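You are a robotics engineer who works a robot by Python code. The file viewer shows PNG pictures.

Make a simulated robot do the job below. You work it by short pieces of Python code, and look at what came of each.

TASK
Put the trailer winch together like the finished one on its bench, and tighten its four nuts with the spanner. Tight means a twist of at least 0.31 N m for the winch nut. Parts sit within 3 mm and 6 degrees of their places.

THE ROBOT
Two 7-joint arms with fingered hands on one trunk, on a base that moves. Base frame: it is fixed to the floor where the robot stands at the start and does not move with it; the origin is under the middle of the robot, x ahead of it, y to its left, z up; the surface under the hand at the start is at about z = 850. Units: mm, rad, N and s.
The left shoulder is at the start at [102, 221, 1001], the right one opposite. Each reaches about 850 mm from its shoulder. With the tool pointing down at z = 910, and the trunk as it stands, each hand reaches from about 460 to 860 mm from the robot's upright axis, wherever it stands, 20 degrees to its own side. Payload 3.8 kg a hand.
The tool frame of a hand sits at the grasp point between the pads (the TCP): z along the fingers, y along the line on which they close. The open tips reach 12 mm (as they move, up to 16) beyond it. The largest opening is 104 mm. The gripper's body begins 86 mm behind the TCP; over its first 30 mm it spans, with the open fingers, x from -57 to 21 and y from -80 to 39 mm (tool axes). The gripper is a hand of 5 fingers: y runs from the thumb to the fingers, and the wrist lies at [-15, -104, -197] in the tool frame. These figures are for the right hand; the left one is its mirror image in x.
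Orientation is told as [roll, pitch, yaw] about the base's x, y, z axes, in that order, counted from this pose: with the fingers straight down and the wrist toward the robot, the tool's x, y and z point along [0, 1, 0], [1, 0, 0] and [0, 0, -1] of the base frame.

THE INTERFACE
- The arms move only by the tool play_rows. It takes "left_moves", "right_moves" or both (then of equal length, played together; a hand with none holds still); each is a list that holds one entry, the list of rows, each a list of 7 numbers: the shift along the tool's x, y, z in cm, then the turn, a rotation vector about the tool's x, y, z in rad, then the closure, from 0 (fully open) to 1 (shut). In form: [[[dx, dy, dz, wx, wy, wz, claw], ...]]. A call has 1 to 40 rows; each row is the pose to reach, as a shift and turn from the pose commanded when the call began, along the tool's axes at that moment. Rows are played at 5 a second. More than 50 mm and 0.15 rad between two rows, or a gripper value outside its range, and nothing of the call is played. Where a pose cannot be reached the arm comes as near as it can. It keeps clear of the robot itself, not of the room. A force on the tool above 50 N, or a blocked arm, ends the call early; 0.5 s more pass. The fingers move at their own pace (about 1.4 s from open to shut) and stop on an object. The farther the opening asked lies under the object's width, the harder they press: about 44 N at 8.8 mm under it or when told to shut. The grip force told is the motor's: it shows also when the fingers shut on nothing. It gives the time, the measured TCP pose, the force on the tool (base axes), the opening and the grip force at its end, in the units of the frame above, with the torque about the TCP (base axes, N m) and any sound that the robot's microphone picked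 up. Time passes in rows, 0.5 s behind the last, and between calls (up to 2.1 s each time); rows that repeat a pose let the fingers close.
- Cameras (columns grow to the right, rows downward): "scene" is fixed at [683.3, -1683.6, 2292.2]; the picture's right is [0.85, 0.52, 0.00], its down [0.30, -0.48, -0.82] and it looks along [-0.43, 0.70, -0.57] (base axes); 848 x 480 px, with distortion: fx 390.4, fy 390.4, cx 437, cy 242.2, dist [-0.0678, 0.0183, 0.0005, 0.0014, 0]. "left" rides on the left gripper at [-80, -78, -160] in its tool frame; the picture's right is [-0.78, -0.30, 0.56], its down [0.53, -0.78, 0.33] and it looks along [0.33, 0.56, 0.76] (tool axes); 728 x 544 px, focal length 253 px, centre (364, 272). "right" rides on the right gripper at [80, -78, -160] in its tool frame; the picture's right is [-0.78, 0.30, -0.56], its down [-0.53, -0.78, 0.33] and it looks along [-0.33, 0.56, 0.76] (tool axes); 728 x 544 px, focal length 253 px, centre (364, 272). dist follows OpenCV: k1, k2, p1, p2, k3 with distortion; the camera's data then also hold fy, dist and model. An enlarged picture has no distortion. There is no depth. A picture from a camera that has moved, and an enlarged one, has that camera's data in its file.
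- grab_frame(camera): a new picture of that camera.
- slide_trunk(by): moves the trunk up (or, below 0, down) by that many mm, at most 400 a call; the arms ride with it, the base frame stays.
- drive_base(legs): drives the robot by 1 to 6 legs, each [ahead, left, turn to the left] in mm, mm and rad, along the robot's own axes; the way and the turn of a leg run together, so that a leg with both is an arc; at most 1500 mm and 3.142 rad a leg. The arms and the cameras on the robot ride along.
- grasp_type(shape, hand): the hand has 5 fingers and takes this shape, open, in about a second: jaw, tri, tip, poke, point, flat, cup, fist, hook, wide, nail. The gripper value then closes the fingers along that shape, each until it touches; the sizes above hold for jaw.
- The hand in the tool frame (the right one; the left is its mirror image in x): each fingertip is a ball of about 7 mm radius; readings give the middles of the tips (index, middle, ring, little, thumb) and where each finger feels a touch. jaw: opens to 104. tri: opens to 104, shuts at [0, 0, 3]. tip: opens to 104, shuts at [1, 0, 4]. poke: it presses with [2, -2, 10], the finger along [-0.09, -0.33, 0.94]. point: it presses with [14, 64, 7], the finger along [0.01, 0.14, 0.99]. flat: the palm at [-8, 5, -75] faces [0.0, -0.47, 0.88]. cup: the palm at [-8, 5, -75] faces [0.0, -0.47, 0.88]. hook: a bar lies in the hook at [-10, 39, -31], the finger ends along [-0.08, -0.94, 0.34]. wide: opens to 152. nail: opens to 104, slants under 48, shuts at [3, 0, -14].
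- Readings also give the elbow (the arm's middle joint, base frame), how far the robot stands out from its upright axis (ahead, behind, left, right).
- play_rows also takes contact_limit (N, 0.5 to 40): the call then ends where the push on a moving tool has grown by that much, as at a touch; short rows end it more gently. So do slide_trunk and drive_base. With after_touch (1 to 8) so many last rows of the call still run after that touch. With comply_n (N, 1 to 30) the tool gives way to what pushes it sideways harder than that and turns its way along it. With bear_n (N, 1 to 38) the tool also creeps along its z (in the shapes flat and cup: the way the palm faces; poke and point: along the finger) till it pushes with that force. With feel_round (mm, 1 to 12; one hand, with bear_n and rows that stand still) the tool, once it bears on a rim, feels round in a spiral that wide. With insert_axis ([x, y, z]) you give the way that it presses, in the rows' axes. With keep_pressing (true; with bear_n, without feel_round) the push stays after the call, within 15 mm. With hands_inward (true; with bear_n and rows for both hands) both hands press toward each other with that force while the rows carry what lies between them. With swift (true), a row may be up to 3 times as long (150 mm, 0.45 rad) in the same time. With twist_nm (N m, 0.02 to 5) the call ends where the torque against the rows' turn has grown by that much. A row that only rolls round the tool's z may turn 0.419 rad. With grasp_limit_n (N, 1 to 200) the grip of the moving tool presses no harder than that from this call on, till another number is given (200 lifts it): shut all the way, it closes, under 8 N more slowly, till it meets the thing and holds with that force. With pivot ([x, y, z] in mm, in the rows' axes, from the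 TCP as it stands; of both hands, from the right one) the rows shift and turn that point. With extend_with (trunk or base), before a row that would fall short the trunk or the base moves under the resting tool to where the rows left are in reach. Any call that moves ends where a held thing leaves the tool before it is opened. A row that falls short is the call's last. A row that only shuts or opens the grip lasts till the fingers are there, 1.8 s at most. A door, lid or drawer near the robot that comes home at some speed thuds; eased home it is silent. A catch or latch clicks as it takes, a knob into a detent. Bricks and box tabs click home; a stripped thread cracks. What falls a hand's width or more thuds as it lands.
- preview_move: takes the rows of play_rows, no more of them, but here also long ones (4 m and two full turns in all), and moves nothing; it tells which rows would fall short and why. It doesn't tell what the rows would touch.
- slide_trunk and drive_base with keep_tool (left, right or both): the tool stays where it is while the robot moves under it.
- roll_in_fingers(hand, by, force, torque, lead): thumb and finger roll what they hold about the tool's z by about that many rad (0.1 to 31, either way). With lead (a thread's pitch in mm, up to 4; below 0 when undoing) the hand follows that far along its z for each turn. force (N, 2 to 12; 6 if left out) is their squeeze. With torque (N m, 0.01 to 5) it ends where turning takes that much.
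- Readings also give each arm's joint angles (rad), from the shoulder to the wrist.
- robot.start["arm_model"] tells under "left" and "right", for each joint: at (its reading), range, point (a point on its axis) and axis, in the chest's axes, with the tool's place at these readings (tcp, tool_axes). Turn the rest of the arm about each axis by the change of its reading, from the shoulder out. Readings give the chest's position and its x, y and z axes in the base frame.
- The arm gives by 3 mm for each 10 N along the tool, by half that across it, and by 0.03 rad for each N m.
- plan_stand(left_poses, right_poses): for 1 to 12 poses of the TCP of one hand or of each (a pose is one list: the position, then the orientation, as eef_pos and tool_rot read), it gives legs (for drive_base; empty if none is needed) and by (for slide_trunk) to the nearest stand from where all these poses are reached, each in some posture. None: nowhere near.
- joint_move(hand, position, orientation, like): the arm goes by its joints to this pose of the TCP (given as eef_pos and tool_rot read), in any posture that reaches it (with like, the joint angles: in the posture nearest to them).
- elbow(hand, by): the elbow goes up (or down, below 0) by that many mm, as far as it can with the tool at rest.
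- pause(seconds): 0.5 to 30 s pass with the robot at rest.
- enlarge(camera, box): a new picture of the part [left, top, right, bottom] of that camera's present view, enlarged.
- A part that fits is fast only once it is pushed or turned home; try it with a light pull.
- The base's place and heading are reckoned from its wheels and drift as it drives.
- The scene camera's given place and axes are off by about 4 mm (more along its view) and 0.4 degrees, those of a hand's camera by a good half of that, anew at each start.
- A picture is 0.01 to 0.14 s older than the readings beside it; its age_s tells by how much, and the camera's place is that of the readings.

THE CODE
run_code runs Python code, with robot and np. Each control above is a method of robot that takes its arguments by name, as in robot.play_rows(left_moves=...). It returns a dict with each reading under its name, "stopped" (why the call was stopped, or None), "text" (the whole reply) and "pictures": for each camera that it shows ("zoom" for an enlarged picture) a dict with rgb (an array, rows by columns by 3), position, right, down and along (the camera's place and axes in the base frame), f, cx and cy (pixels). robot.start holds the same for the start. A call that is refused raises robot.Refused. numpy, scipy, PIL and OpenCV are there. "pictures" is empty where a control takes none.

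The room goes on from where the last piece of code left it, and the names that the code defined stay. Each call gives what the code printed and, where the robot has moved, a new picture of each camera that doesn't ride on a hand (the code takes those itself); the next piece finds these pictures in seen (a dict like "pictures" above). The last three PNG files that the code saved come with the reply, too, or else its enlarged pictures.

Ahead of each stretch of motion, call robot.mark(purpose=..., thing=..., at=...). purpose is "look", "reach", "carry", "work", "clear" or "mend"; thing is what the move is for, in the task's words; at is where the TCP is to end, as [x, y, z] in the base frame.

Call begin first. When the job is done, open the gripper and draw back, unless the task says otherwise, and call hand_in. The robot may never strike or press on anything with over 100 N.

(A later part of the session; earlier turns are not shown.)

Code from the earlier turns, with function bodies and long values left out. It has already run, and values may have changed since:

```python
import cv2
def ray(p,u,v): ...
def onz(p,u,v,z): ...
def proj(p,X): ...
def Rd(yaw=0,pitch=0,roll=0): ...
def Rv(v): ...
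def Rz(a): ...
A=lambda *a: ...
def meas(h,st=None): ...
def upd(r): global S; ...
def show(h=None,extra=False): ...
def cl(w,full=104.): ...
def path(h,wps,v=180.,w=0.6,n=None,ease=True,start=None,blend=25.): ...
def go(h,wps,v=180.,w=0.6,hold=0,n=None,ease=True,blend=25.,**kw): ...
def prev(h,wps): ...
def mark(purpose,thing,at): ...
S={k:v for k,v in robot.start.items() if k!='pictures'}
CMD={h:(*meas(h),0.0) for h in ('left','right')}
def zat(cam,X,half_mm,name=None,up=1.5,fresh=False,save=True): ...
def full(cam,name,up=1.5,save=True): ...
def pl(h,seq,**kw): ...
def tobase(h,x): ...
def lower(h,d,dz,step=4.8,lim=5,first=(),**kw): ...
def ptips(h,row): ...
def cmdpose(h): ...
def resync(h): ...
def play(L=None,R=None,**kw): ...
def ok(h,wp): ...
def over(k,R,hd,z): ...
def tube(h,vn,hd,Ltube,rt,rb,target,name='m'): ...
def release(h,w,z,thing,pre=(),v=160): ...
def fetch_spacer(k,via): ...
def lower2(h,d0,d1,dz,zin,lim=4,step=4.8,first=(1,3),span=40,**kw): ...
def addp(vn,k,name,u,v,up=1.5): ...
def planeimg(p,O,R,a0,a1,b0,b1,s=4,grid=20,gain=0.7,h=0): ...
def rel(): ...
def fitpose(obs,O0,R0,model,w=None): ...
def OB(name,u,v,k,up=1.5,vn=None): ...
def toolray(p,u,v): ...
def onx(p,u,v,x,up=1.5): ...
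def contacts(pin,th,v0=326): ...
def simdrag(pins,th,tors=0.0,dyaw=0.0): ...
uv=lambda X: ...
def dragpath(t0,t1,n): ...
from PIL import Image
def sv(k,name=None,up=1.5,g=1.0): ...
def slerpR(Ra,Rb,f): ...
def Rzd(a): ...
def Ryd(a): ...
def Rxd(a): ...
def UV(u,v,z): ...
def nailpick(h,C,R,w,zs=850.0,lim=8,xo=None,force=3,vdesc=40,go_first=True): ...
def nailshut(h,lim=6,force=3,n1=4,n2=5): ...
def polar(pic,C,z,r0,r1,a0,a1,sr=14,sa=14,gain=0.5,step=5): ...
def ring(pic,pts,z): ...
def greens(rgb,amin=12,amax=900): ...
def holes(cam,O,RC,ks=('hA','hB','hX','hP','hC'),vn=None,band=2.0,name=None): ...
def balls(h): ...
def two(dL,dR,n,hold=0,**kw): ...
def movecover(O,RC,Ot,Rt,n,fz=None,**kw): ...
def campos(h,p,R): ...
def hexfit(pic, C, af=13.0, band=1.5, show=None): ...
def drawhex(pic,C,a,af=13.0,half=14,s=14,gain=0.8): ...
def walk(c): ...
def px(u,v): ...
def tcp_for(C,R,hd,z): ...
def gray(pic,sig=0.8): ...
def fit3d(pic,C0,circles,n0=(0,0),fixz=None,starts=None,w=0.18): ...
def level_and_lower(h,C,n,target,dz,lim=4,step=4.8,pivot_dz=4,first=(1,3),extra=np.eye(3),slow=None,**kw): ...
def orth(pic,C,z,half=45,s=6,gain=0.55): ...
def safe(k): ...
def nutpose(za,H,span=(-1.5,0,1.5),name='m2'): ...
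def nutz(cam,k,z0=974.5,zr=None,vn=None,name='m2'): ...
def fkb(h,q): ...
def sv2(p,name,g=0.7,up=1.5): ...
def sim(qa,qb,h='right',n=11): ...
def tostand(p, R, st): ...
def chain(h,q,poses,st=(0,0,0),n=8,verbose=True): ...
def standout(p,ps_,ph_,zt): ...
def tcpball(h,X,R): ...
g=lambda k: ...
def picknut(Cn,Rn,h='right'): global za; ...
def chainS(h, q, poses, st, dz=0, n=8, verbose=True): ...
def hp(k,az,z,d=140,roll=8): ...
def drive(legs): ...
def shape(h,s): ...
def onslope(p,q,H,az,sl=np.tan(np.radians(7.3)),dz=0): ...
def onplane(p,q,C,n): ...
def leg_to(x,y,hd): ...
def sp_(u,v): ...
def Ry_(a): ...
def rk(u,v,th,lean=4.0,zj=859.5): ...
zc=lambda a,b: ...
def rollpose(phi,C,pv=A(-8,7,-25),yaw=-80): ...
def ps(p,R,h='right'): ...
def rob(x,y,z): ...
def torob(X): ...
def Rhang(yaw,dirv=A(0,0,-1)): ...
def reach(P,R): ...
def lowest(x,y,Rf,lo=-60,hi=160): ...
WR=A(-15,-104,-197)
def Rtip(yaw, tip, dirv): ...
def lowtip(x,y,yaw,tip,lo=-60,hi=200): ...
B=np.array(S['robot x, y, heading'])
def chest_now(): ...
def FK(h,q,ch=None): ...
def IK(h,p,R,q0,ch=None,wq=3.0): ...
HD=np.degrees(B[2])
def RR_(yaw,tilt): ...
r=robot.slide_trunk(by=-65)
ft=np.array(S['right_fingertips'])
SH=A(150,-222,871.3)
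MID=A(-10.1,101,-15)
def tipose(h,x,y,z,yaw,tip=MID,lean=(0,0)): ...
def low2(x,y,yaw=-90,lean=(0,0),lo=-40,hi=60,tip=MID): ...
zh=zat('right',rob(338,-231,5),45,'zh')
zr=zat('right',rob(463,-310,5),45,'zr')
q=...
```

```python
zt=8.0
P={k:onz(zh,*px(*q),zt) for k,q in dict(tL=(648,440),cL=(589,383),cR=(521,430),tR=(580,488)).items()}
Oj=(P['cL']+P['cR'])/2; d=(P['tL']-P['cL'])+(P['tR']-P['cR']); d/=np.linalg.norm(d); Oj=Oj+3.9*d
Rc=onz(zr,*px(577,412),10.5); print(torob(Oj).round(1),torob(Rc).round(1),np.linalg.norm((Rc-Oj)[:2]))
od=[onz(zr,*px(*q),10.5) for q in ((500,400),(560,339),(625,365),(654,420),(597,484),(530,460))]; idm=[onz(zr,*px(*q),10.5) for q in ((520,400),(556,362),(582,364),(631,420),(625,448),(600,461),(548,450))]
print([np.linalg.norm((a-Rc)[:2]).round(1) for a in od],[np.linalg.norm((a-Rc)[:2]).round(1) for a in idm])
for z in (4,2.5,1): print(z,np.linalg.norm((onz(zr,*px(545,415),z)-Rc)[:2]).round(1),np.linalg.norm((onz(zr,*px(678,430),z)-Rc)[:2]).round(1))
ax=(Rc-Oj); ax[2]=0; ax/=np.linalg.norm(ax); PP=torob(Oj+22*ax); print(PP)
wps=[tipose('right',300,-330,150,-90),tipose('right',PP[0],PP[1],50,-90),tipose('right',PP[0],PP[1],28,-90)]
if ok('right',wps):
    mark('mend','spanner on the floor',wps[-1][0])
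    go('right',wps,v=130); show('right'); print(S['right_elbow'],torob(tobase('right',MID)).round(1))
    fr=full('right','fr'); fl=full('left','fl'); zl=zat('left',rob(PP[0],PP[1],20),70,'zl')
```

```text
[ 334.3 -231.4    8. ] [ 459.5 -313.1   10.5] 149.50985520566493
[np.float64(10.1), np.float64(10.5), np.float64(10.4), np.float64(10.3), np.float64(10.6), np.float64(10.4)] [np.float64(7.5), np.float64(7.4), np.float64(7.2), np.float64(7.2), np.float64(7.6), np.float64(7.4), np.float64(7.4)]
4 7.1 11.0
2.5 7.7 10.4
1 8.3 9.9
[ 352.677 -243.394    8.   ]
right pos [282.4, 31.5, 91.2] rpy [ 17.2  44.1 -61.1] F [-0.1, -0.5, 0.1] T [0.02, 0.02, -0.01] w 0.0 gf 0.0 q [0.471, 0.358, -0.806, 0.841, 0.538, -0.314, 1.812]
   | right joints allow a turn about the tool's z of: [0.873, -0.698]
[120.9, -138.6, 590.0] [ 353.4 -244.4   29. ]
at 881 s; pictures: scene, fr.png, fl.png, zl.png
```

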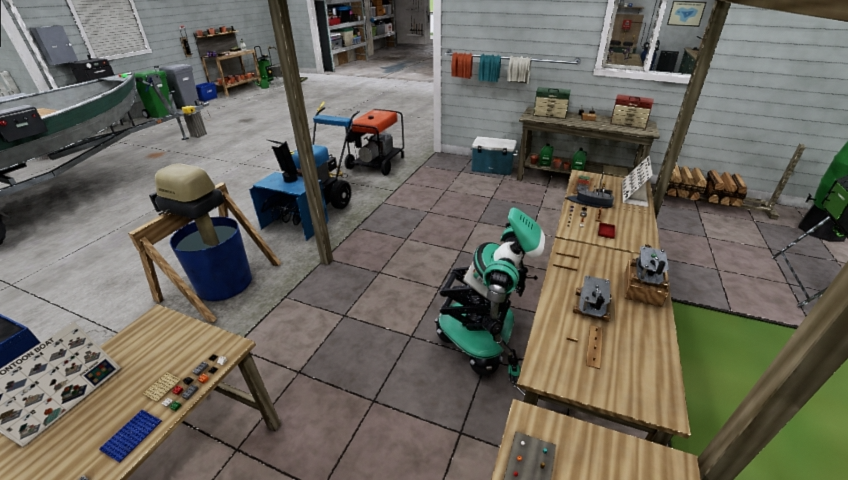

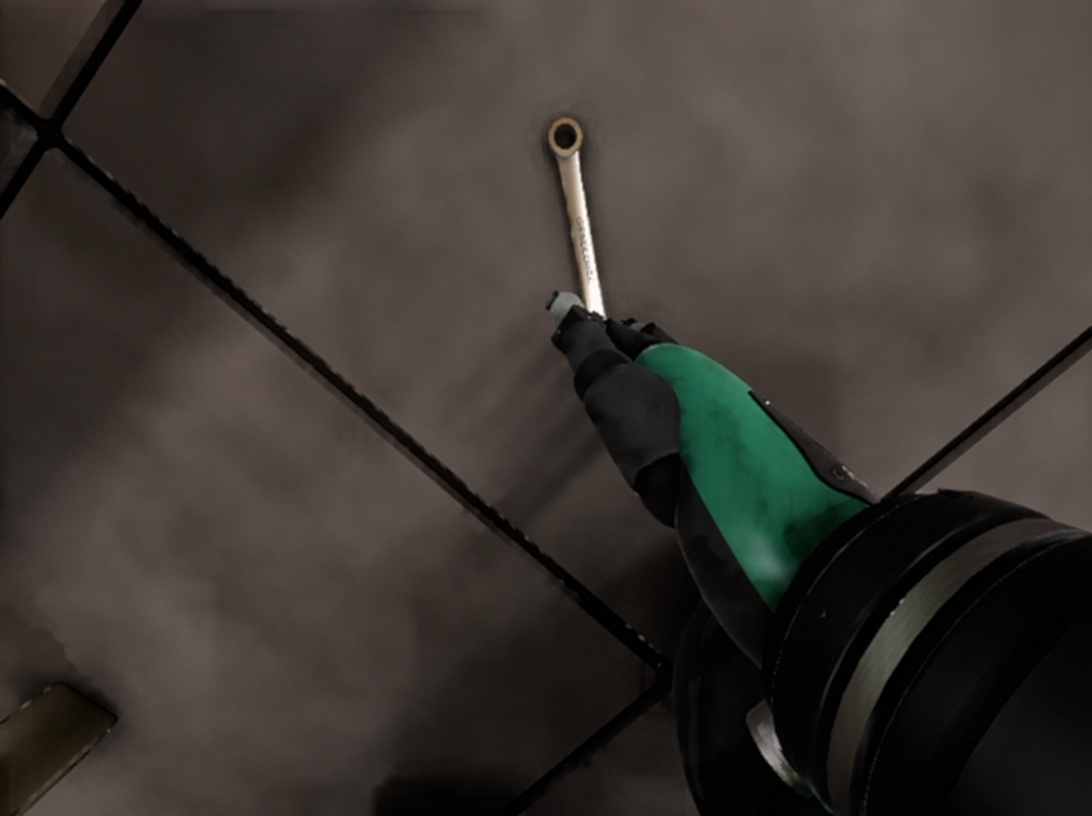

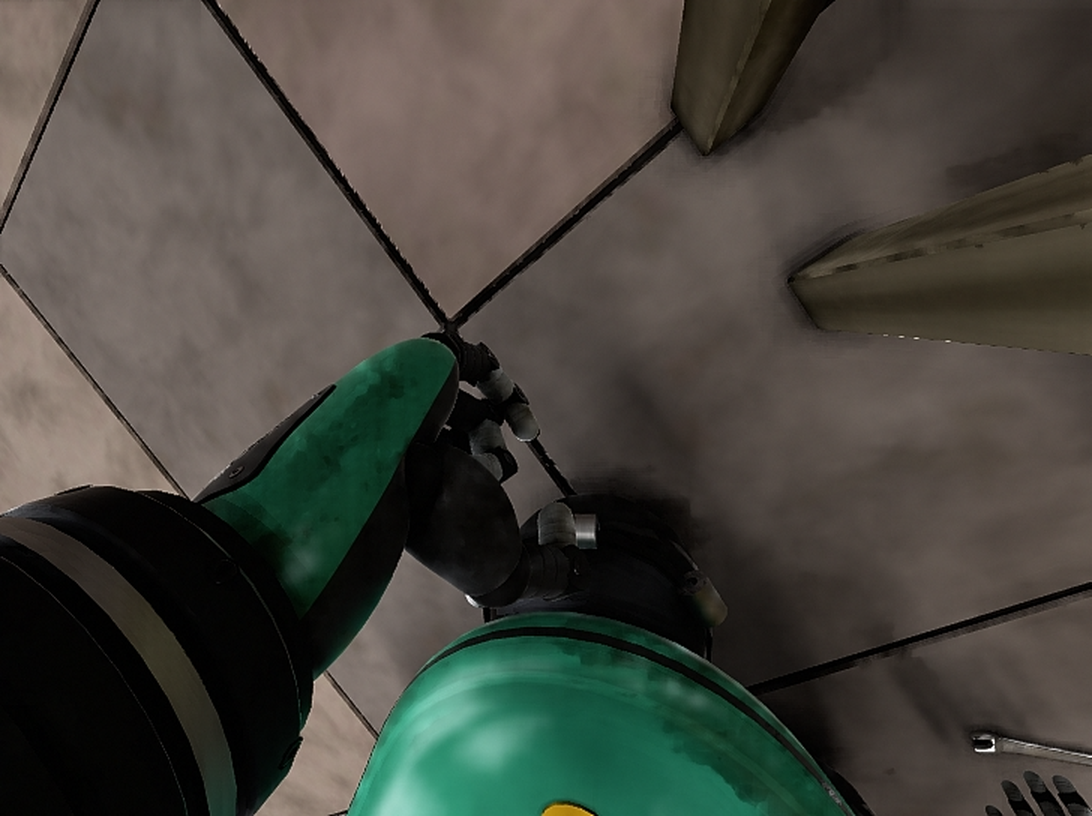

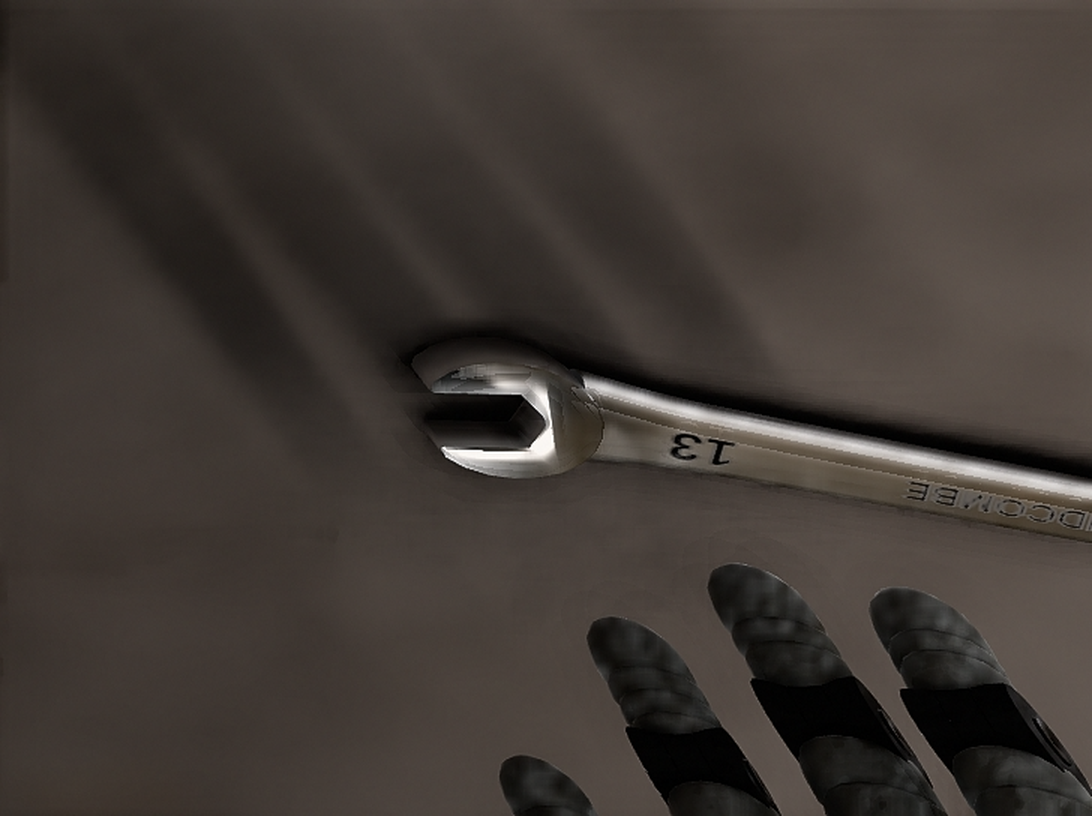

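```python
w1=tipose('right',PP[0]-0.5,PP[1]+0.5,19,-90,lean=(-5,0))
seq=[w1]+[(w1[0]-A(0,0,2.0*k),w1[1],0.0) for k in range(1,8)]
print(prev('right',[seq[0],seq[-1]]).split('\n')[0])
pl('right',seq,contact_limit=4); show('right'); print(torob(tobase('right',MID)).round(1),S['right_fingertips'],S['trunk travel left (down, up)'],S['chest position'])
zl=zat('left',rob(PP[0],PP[1],12),50,'zl')
```

```text
every row is in reach
STOPPED: stopped in row 8 (right hand): the force on the tool changed by as much as was asked; the commanded pose now lies on the row's line, as far along as the tool got
right pos [289.9, 33.9, 72.0] rpy [ 10.7  45.7 -67.8] F [0.2, -0.3, 0.5] T [-0.06, 0.01, 0.03] w 0.0 gf 0.0 q [0.606, 0.262, -0.874, 0.588, 0.829, -0.319, 1.607]
   | right_touch: [-, [-8.0, 106.2, -13.0], -, -, -]
   | right joints allow a turn about the tool's z of: [0.349, -0.175]
   | stopped in row 8 (right hand): the force on the tool changed by as much as was asked; the commanded pose now lies on the row's line, as far along as the tool got
[ 352.8 -243.3    8.8] [[10.5, 93.7, -21.3], [-11.0, 105.9, -19.1], [-31.9, 98.4, -23.9], [-55.1, 75.5, -37.6], [39.5, 57.1, -47.4]] [0.0, 456.0] [33.8, 153.7, 890.3]
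at 883 s; pictures: scene, zl.png
```

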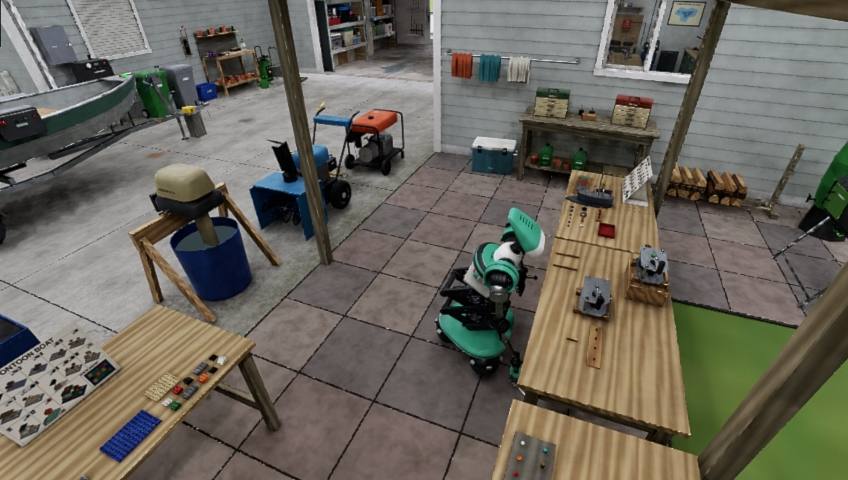

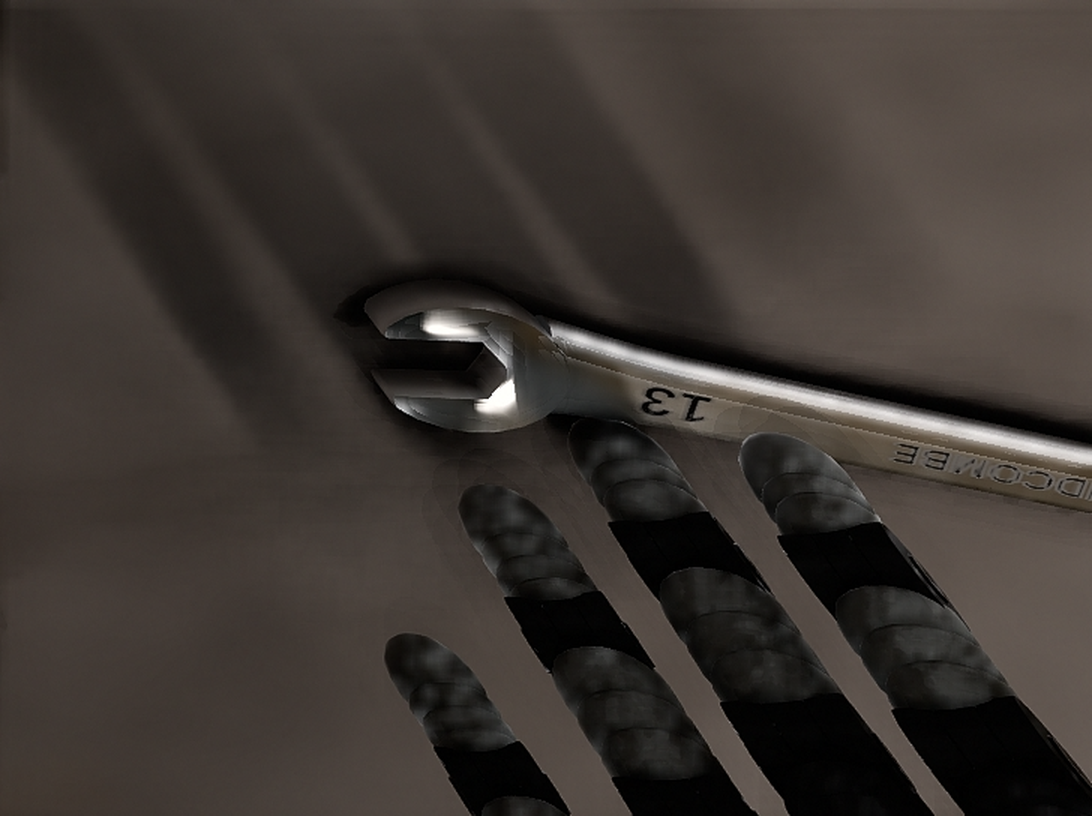

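```python
MID=A(-11,105.9,-19.1); X=torob(tobase('right',MID)); print(X.round(1),torob(tobase('right',(-8,106.2,-13))).round(1))
def fk_tip(i=1): return torob(tobase('right',np.array(S['right_fingertips'])[i]))
p0,R0,_=CMD['right']
P0=torob(Oj+21*ax); dv=Rzd(HD)@A(P0[0]-X[0],P0[1]-X[1]+0.5,0); print(dv)
seq=[(p0+A(0,0,4)+0.3*dv,R0,0.0),(p0+A(0,0,5.5)+dv,R0,0.0),(p0+A(0,0,3.5)+dv,R0,0.0)]
pl('right',seq); 
p0,R0,_=CMD['right']; dn=(R0.T@A(0,0,-1)).round(4).tolist()
pl('right',[(p0,R0,0.0)]*6,bear_n=4,insert_axis=dn,keep_pressing=True); show('right'); print(fk_tip().round(1))
zl=zat('left',rob(PP[0],PP[1],12),50,'zl')
```

```text
[ 352.5 -249.7    7.9] [ 355.7 -245.3    3.9]
[-1.968  7.162  0.   ]
right pos [288.7, 41.3, 74.0] rpy [ 10.3  45.5 -68.3] F [0.1, -1.0, 2.7] T [-0.28, -0.01, -0.08] w 0.0 gf 0.3 q [0.599, 0.257, -0.866, 0.607, 0.763, -0.333, 1.665]
   | left_mean force: [0.01, 0.04, 0.12]
   | right_mean force: [-0.58, 0.2, 1.77]
   | right_touch: [-, [-9.6, 109.3, -14.7], -, -, -]
   | right joints allow a turn about the tool's z of: [0.349, -0.524]
[ 352.3 -243.8   10.9]
at 886 s; pictures: scene, zl.png
```

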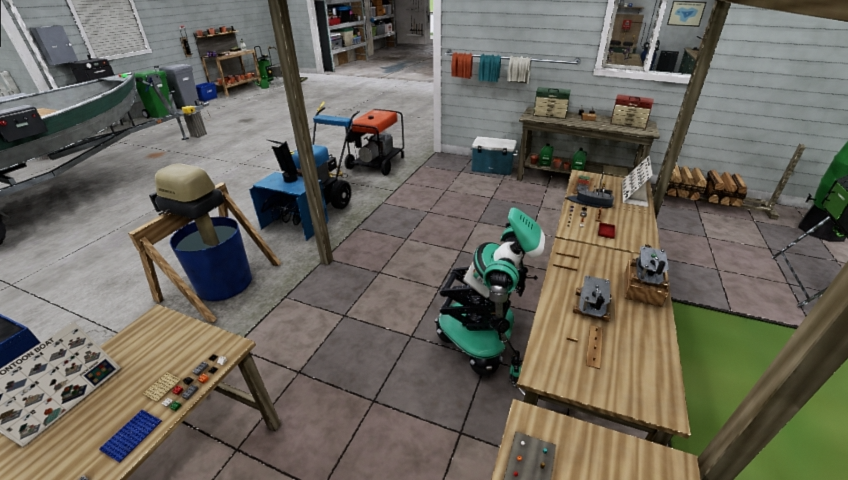

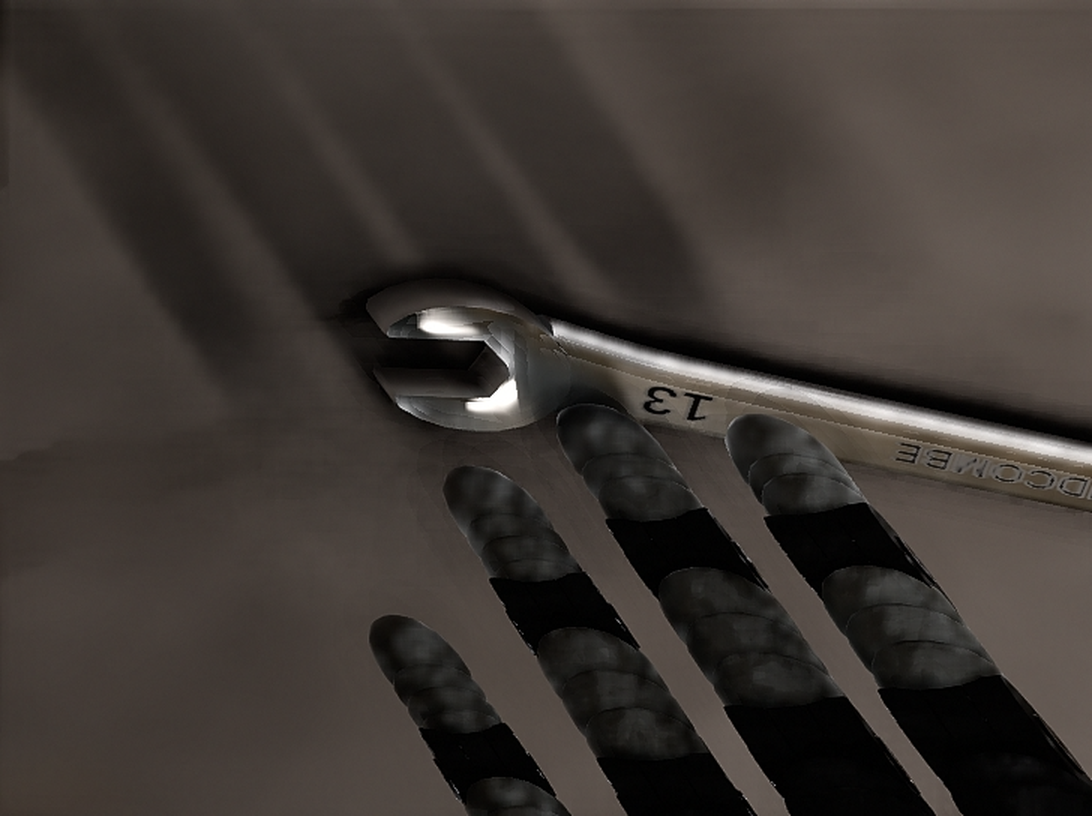

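```python
def drv(legs,**kw):
    global B,HD
    r=robot.drive_base(legs=legs,**kw); upd(r); B=np.array(S['robot x, y, heading']); HD=np.degrees(B[2]); print(r['stopped'],B,'uv',uv(A(B[0],B[1],0)).round(1),r.get('heard'))
    for h in ('left','right'): resync(h)
    return r
mark('mend','spanner on the floor',meas('right')[0]-UV(70,0,0))
r=drv([[-70.0,15.0,0.0]]); show('right'); print(fk_tip().round(1))
zl=zat('left',rob(PP[0]+30,PP[1],12),90,'zl'); fr=full('right','fr')
```

```text
None [-155.1    138.8      0.171] uv [-128.6  163.6] None
right pos [217.4, 45.5, 74.1] rpy [ 10.4  45.8 -68.1] F [0.1, -0.6, -0.4] T [0.0, 0.03, 0.01] w 0.0 gf 0.1 q [0.597, 0.258, -0.867, 0.609, 0.78, -0.332, 1.651]
[ 354.9 -238.8    8.6]
at 888 s; pictures: scene, zl.png, fr.png
```

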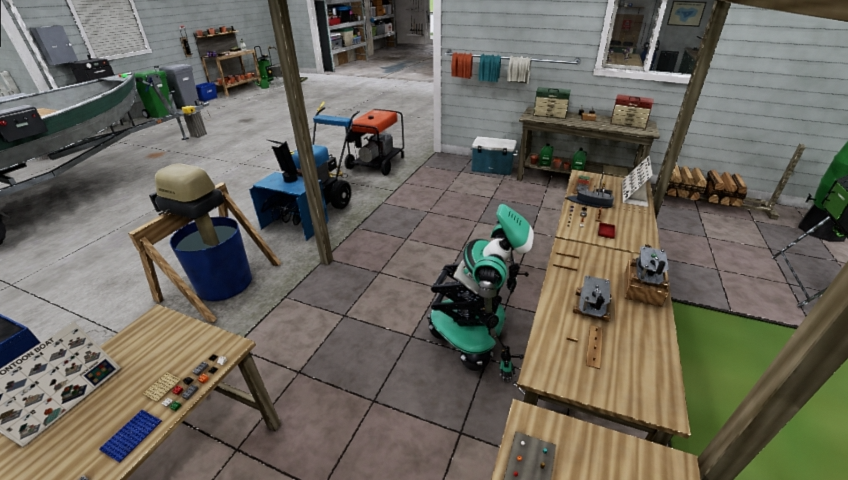

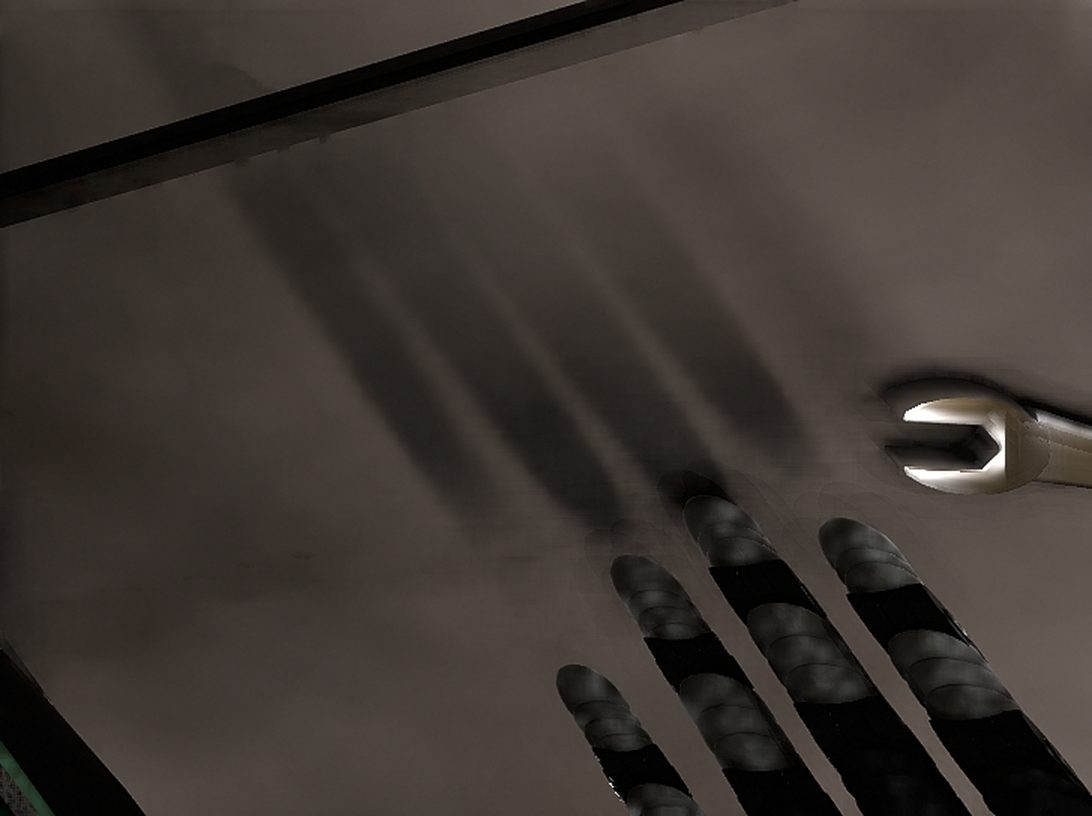

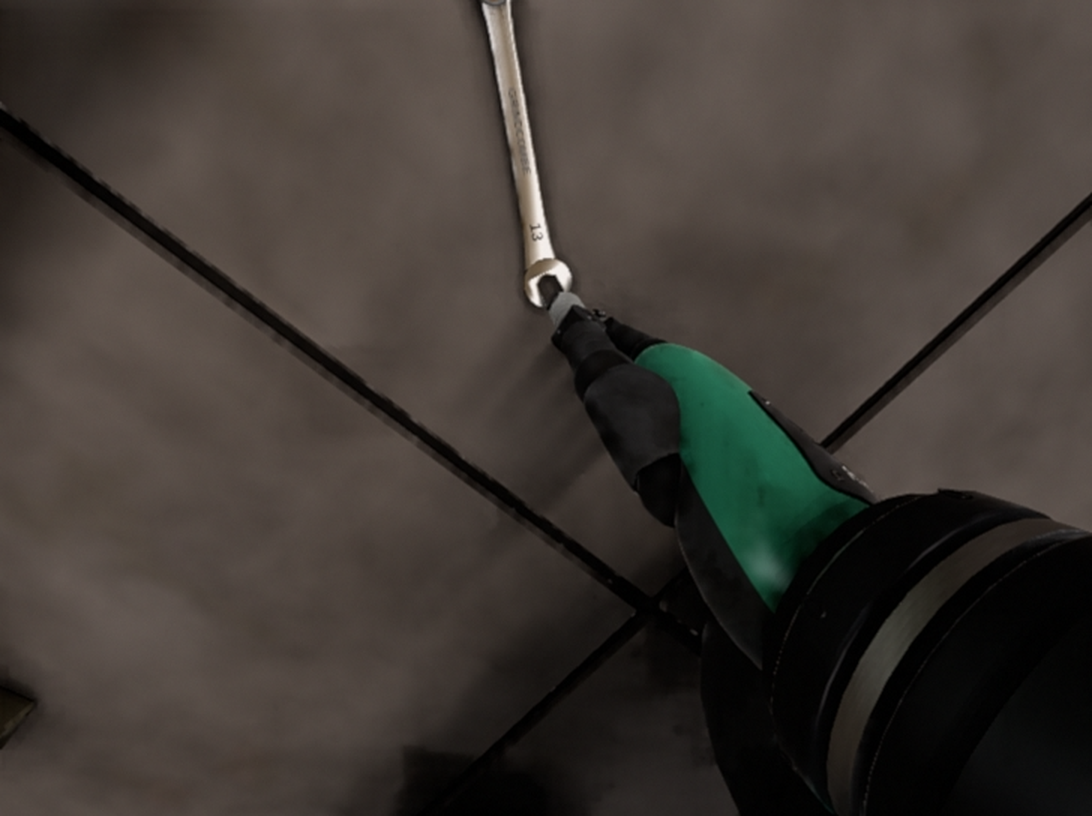

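```python
print(S['right_fingertips'],S['stands out'])
ft=np.array(S['right_fingertips'])
for i in range(5): print(i,torob(tobase('right',ft[i])).round(1))
for q in ((548,283),(497,-2)): print(torob(onz(fr,*px(*q),8)).round(1),uv(onz(fr,*px(*q),8)).round(1))
zs=zat('scene',rob(150,0,900),330,'zs')
zl=zat('left',rob(360,-240,25),50,'zl')
im=np.asarray(zl['rgb']).copy(); im=cv2.resize((255*(im/255.)**.6).astype(np.uint8),None,fx=1.5,fy=1.5)
for i in range(4):
    c=(proj(zl,tobase('right',ft[i])+A(0,0,0))+.5)*1.5; cv2.circle(im,(int(c[0]),int(c[1])),4,(255,0,0),-1)
Image.fromarray(im).save('zl.png')
```

```text
[[11.0, 94.5, -21.7], [-11.3, 104.4, -15.8], [-31.9, 98.4, -23.9], [-55.1, 75.5, -37.6], [39.5, 57.1, -47.4]] [408.0, 358.0, 562.0, 347.0]
0 [ 375.3 -234.6   22.6]
1 [ 354.9 -238.8    8.6]
2 [ 333.4 -242.3   15.9]
3 [ 306.7 -238.6   38.8]
4 [ 397.3 -225.5   70.6]
[ 408.9 -233.8    8. ] [279.5 -71.6]
[ 520.6 -318.3    8. ] [ 390.8 -156.5]
at 888 s; pictures: zs.png, zl.png
```

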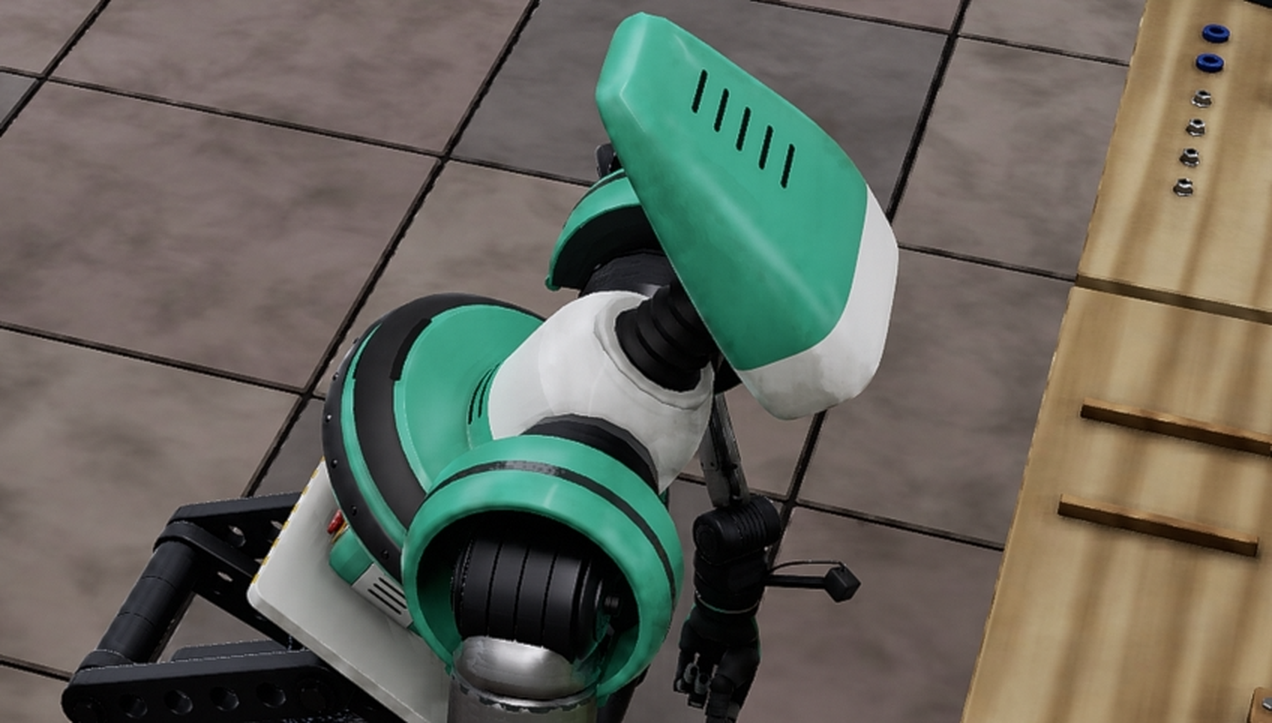

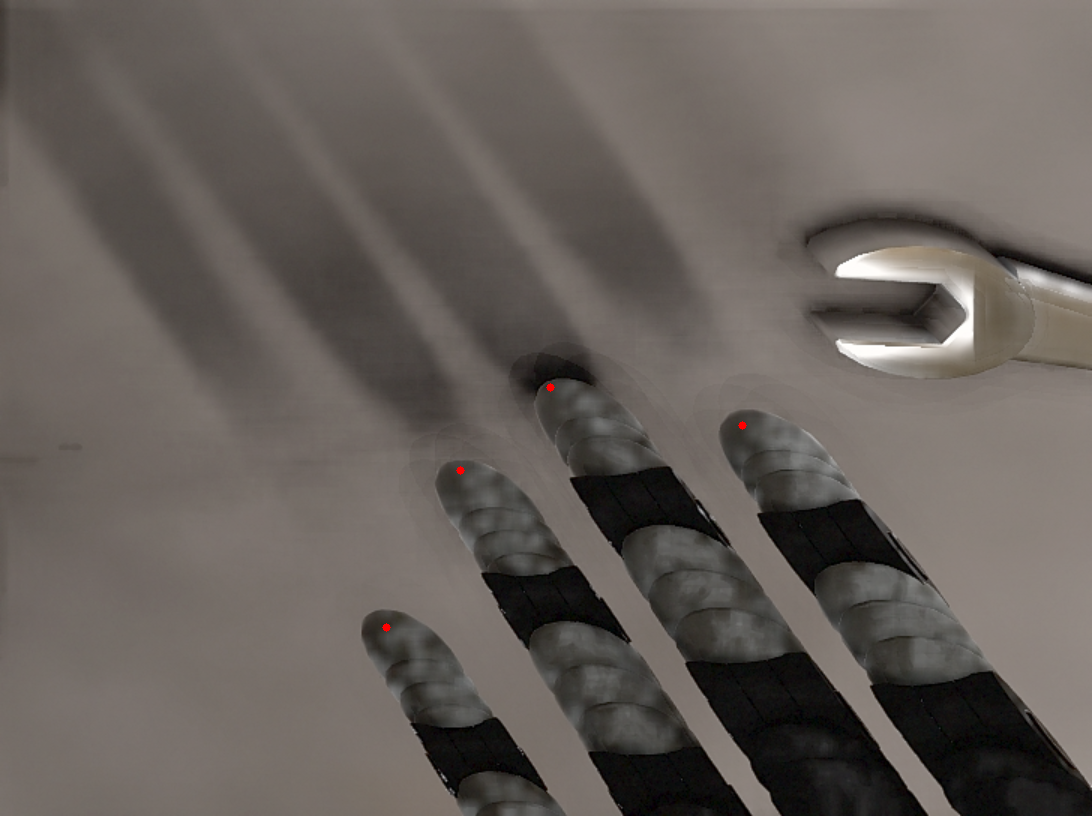

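```python
o,d=ray(zs,*px(684,570))
for y in (-150,-200,-240):
    oo=torob(o); dd=Rzd(-HD)@d; t=(y-oo[1])/dd[1]; print('housing',(oo+t*dd).round())
MID=A(-11.2,105,-17.5)
RW=Rc.copy(); print('ring',uv(RW),torob(RW))
wR=[tipose('right',378,-226,34,-90,MID,lean=(-8,0))]
wL=[(rob(180,370,270),RR_(90,62),cl(35))]
if ok('right',wR) and ok('left',wL):
    mark('mend','spanner on the floor',wR[0][0])
    play(L=path('left',wL,n=6),R=path('right',wR,n=6)); 
    t=torob(RW); drv([[float(t[0]-378-12),float(t[1]+226),0.0]]); show('right'); print(S['stands out'],fk_tip().round(1),torob(RW).round(1))
    fr=full('right','fr'); fl=full('left','fl'); zl=zat('left',RW+A(0,0,10),50,'zl')
```

```text
housing [ 246. -150.  865.]
housing [ 254. -200.  905.]
housing [ 260. -240.  937.]
ring [ 402.355 -167.435] [ 532.163 -329.181   10.5  ]
None [ 3.9   59.3    0.172] uv [14.1 57.7] None
right pos [396.6, -14.9, 102.3] rpy [  9.6  48.2 -69.1] F [-0.5, 0.8, 0.0] T [-0.01, -0.02, -0.03] w 0.0 gf 0.1 q [0.578, 0.33, -0.834, 0.817, 0.735, -0.469, 1.733]
[433.0, 371.0, 560.0, 371.0] [ 376.  -219.6   35.7] [ 388.8 -224.2   10.5]
at 892 s; pictures: scene, fr.png, fl.png, zl.png
```

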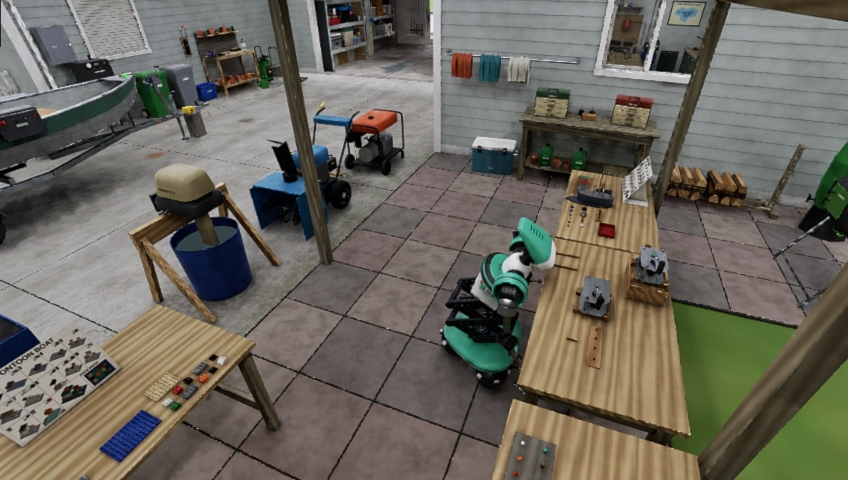

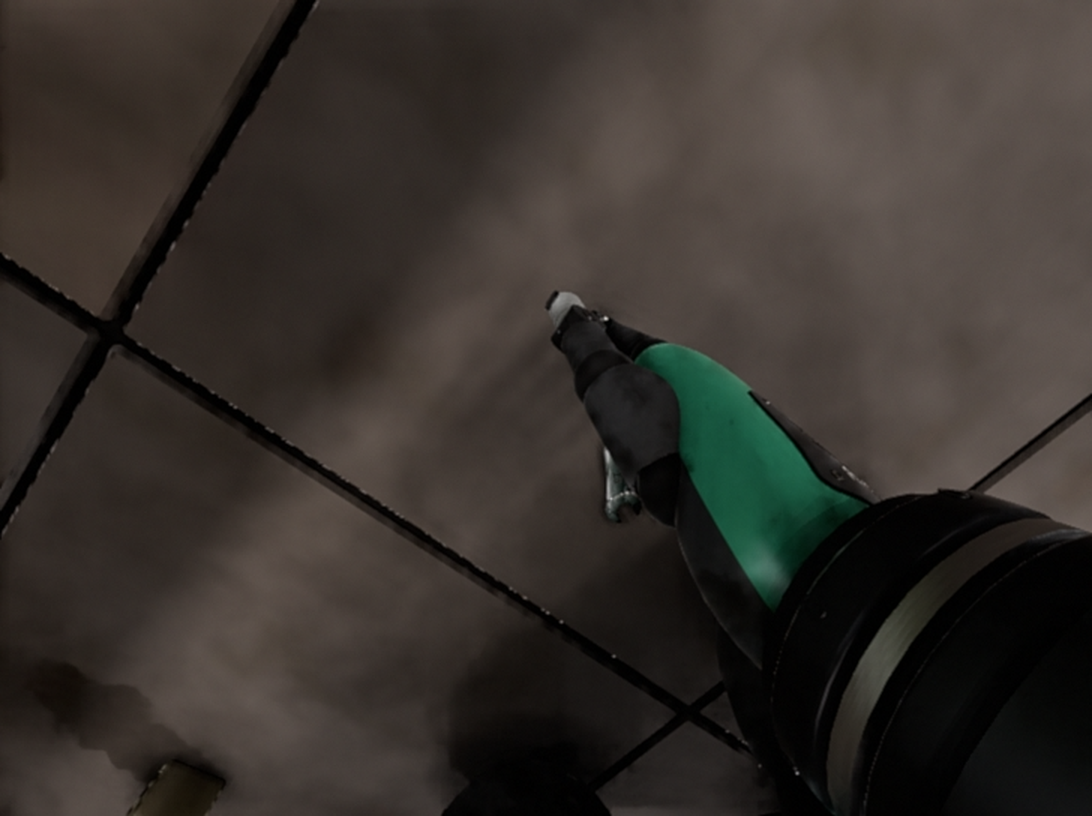

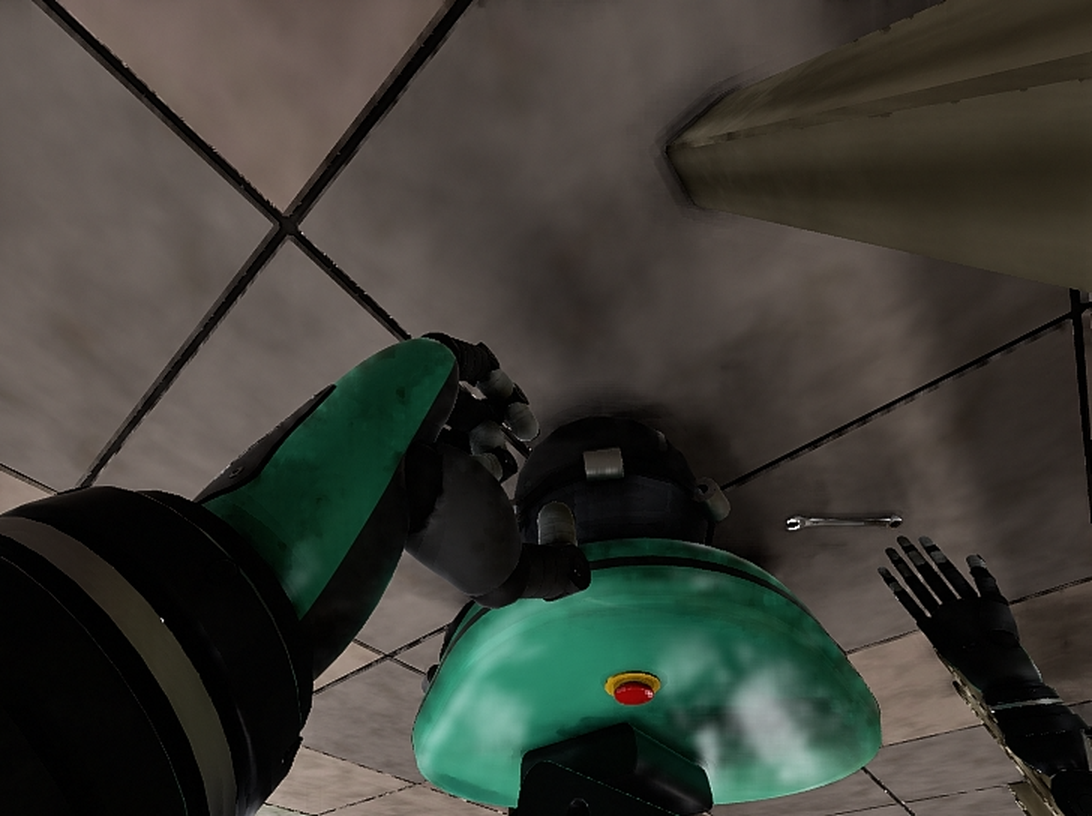

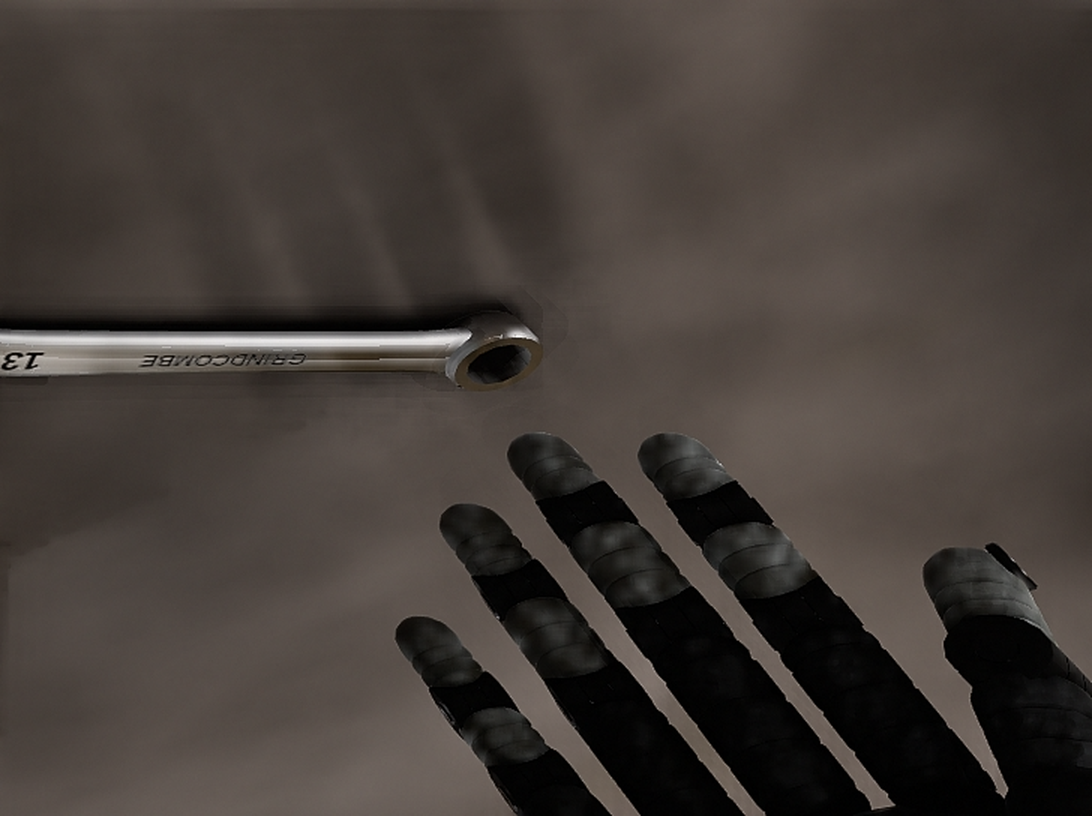

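```python
ft=np.array(S['right_fingertips']); print(ft)
zl=zat('left',RW+A(0,0,15),28,'zl')
im=np.asarray(zl['rgb']).copy(); im=cv2.resize((255*(im/255.)**.55).astype(np.uint8),None,fx=1.5,fy=1.5,interpolation=cv2.INTER_CUBIC)
for i in range(4):
    c=(proj(zl,tobase('right',ft[i]))+.5)*1.5; cv2.circle(im,(int(c[0]),int(c[1])),4,(255,0,0),-1); print(i,c.round())
Image.fromarray(im).save('zl.png')
Hh=onz(fr,*px(622,507),8); print(torob(Hh)); zh=zat('right',Hh,35,'zh'); zlh=zat('left',Hh,28,'zlh')
```

```text
[[ 11.   92.6 -21.2]
 [-10.9 101.8 -16. ]
 [-31.9  98.4 -23.9]
 [-55.1  75.5 -37.6]
 [ 39.5  57.1 -47.4]]
0 [645. 452.]
1 [516. 451.]
2 [445. 515.]
3 [400. 632.]
[ 268.664 -128.508    8.   ]
at 892 s; pictures: zl.png, zh.png, zlh.png
```

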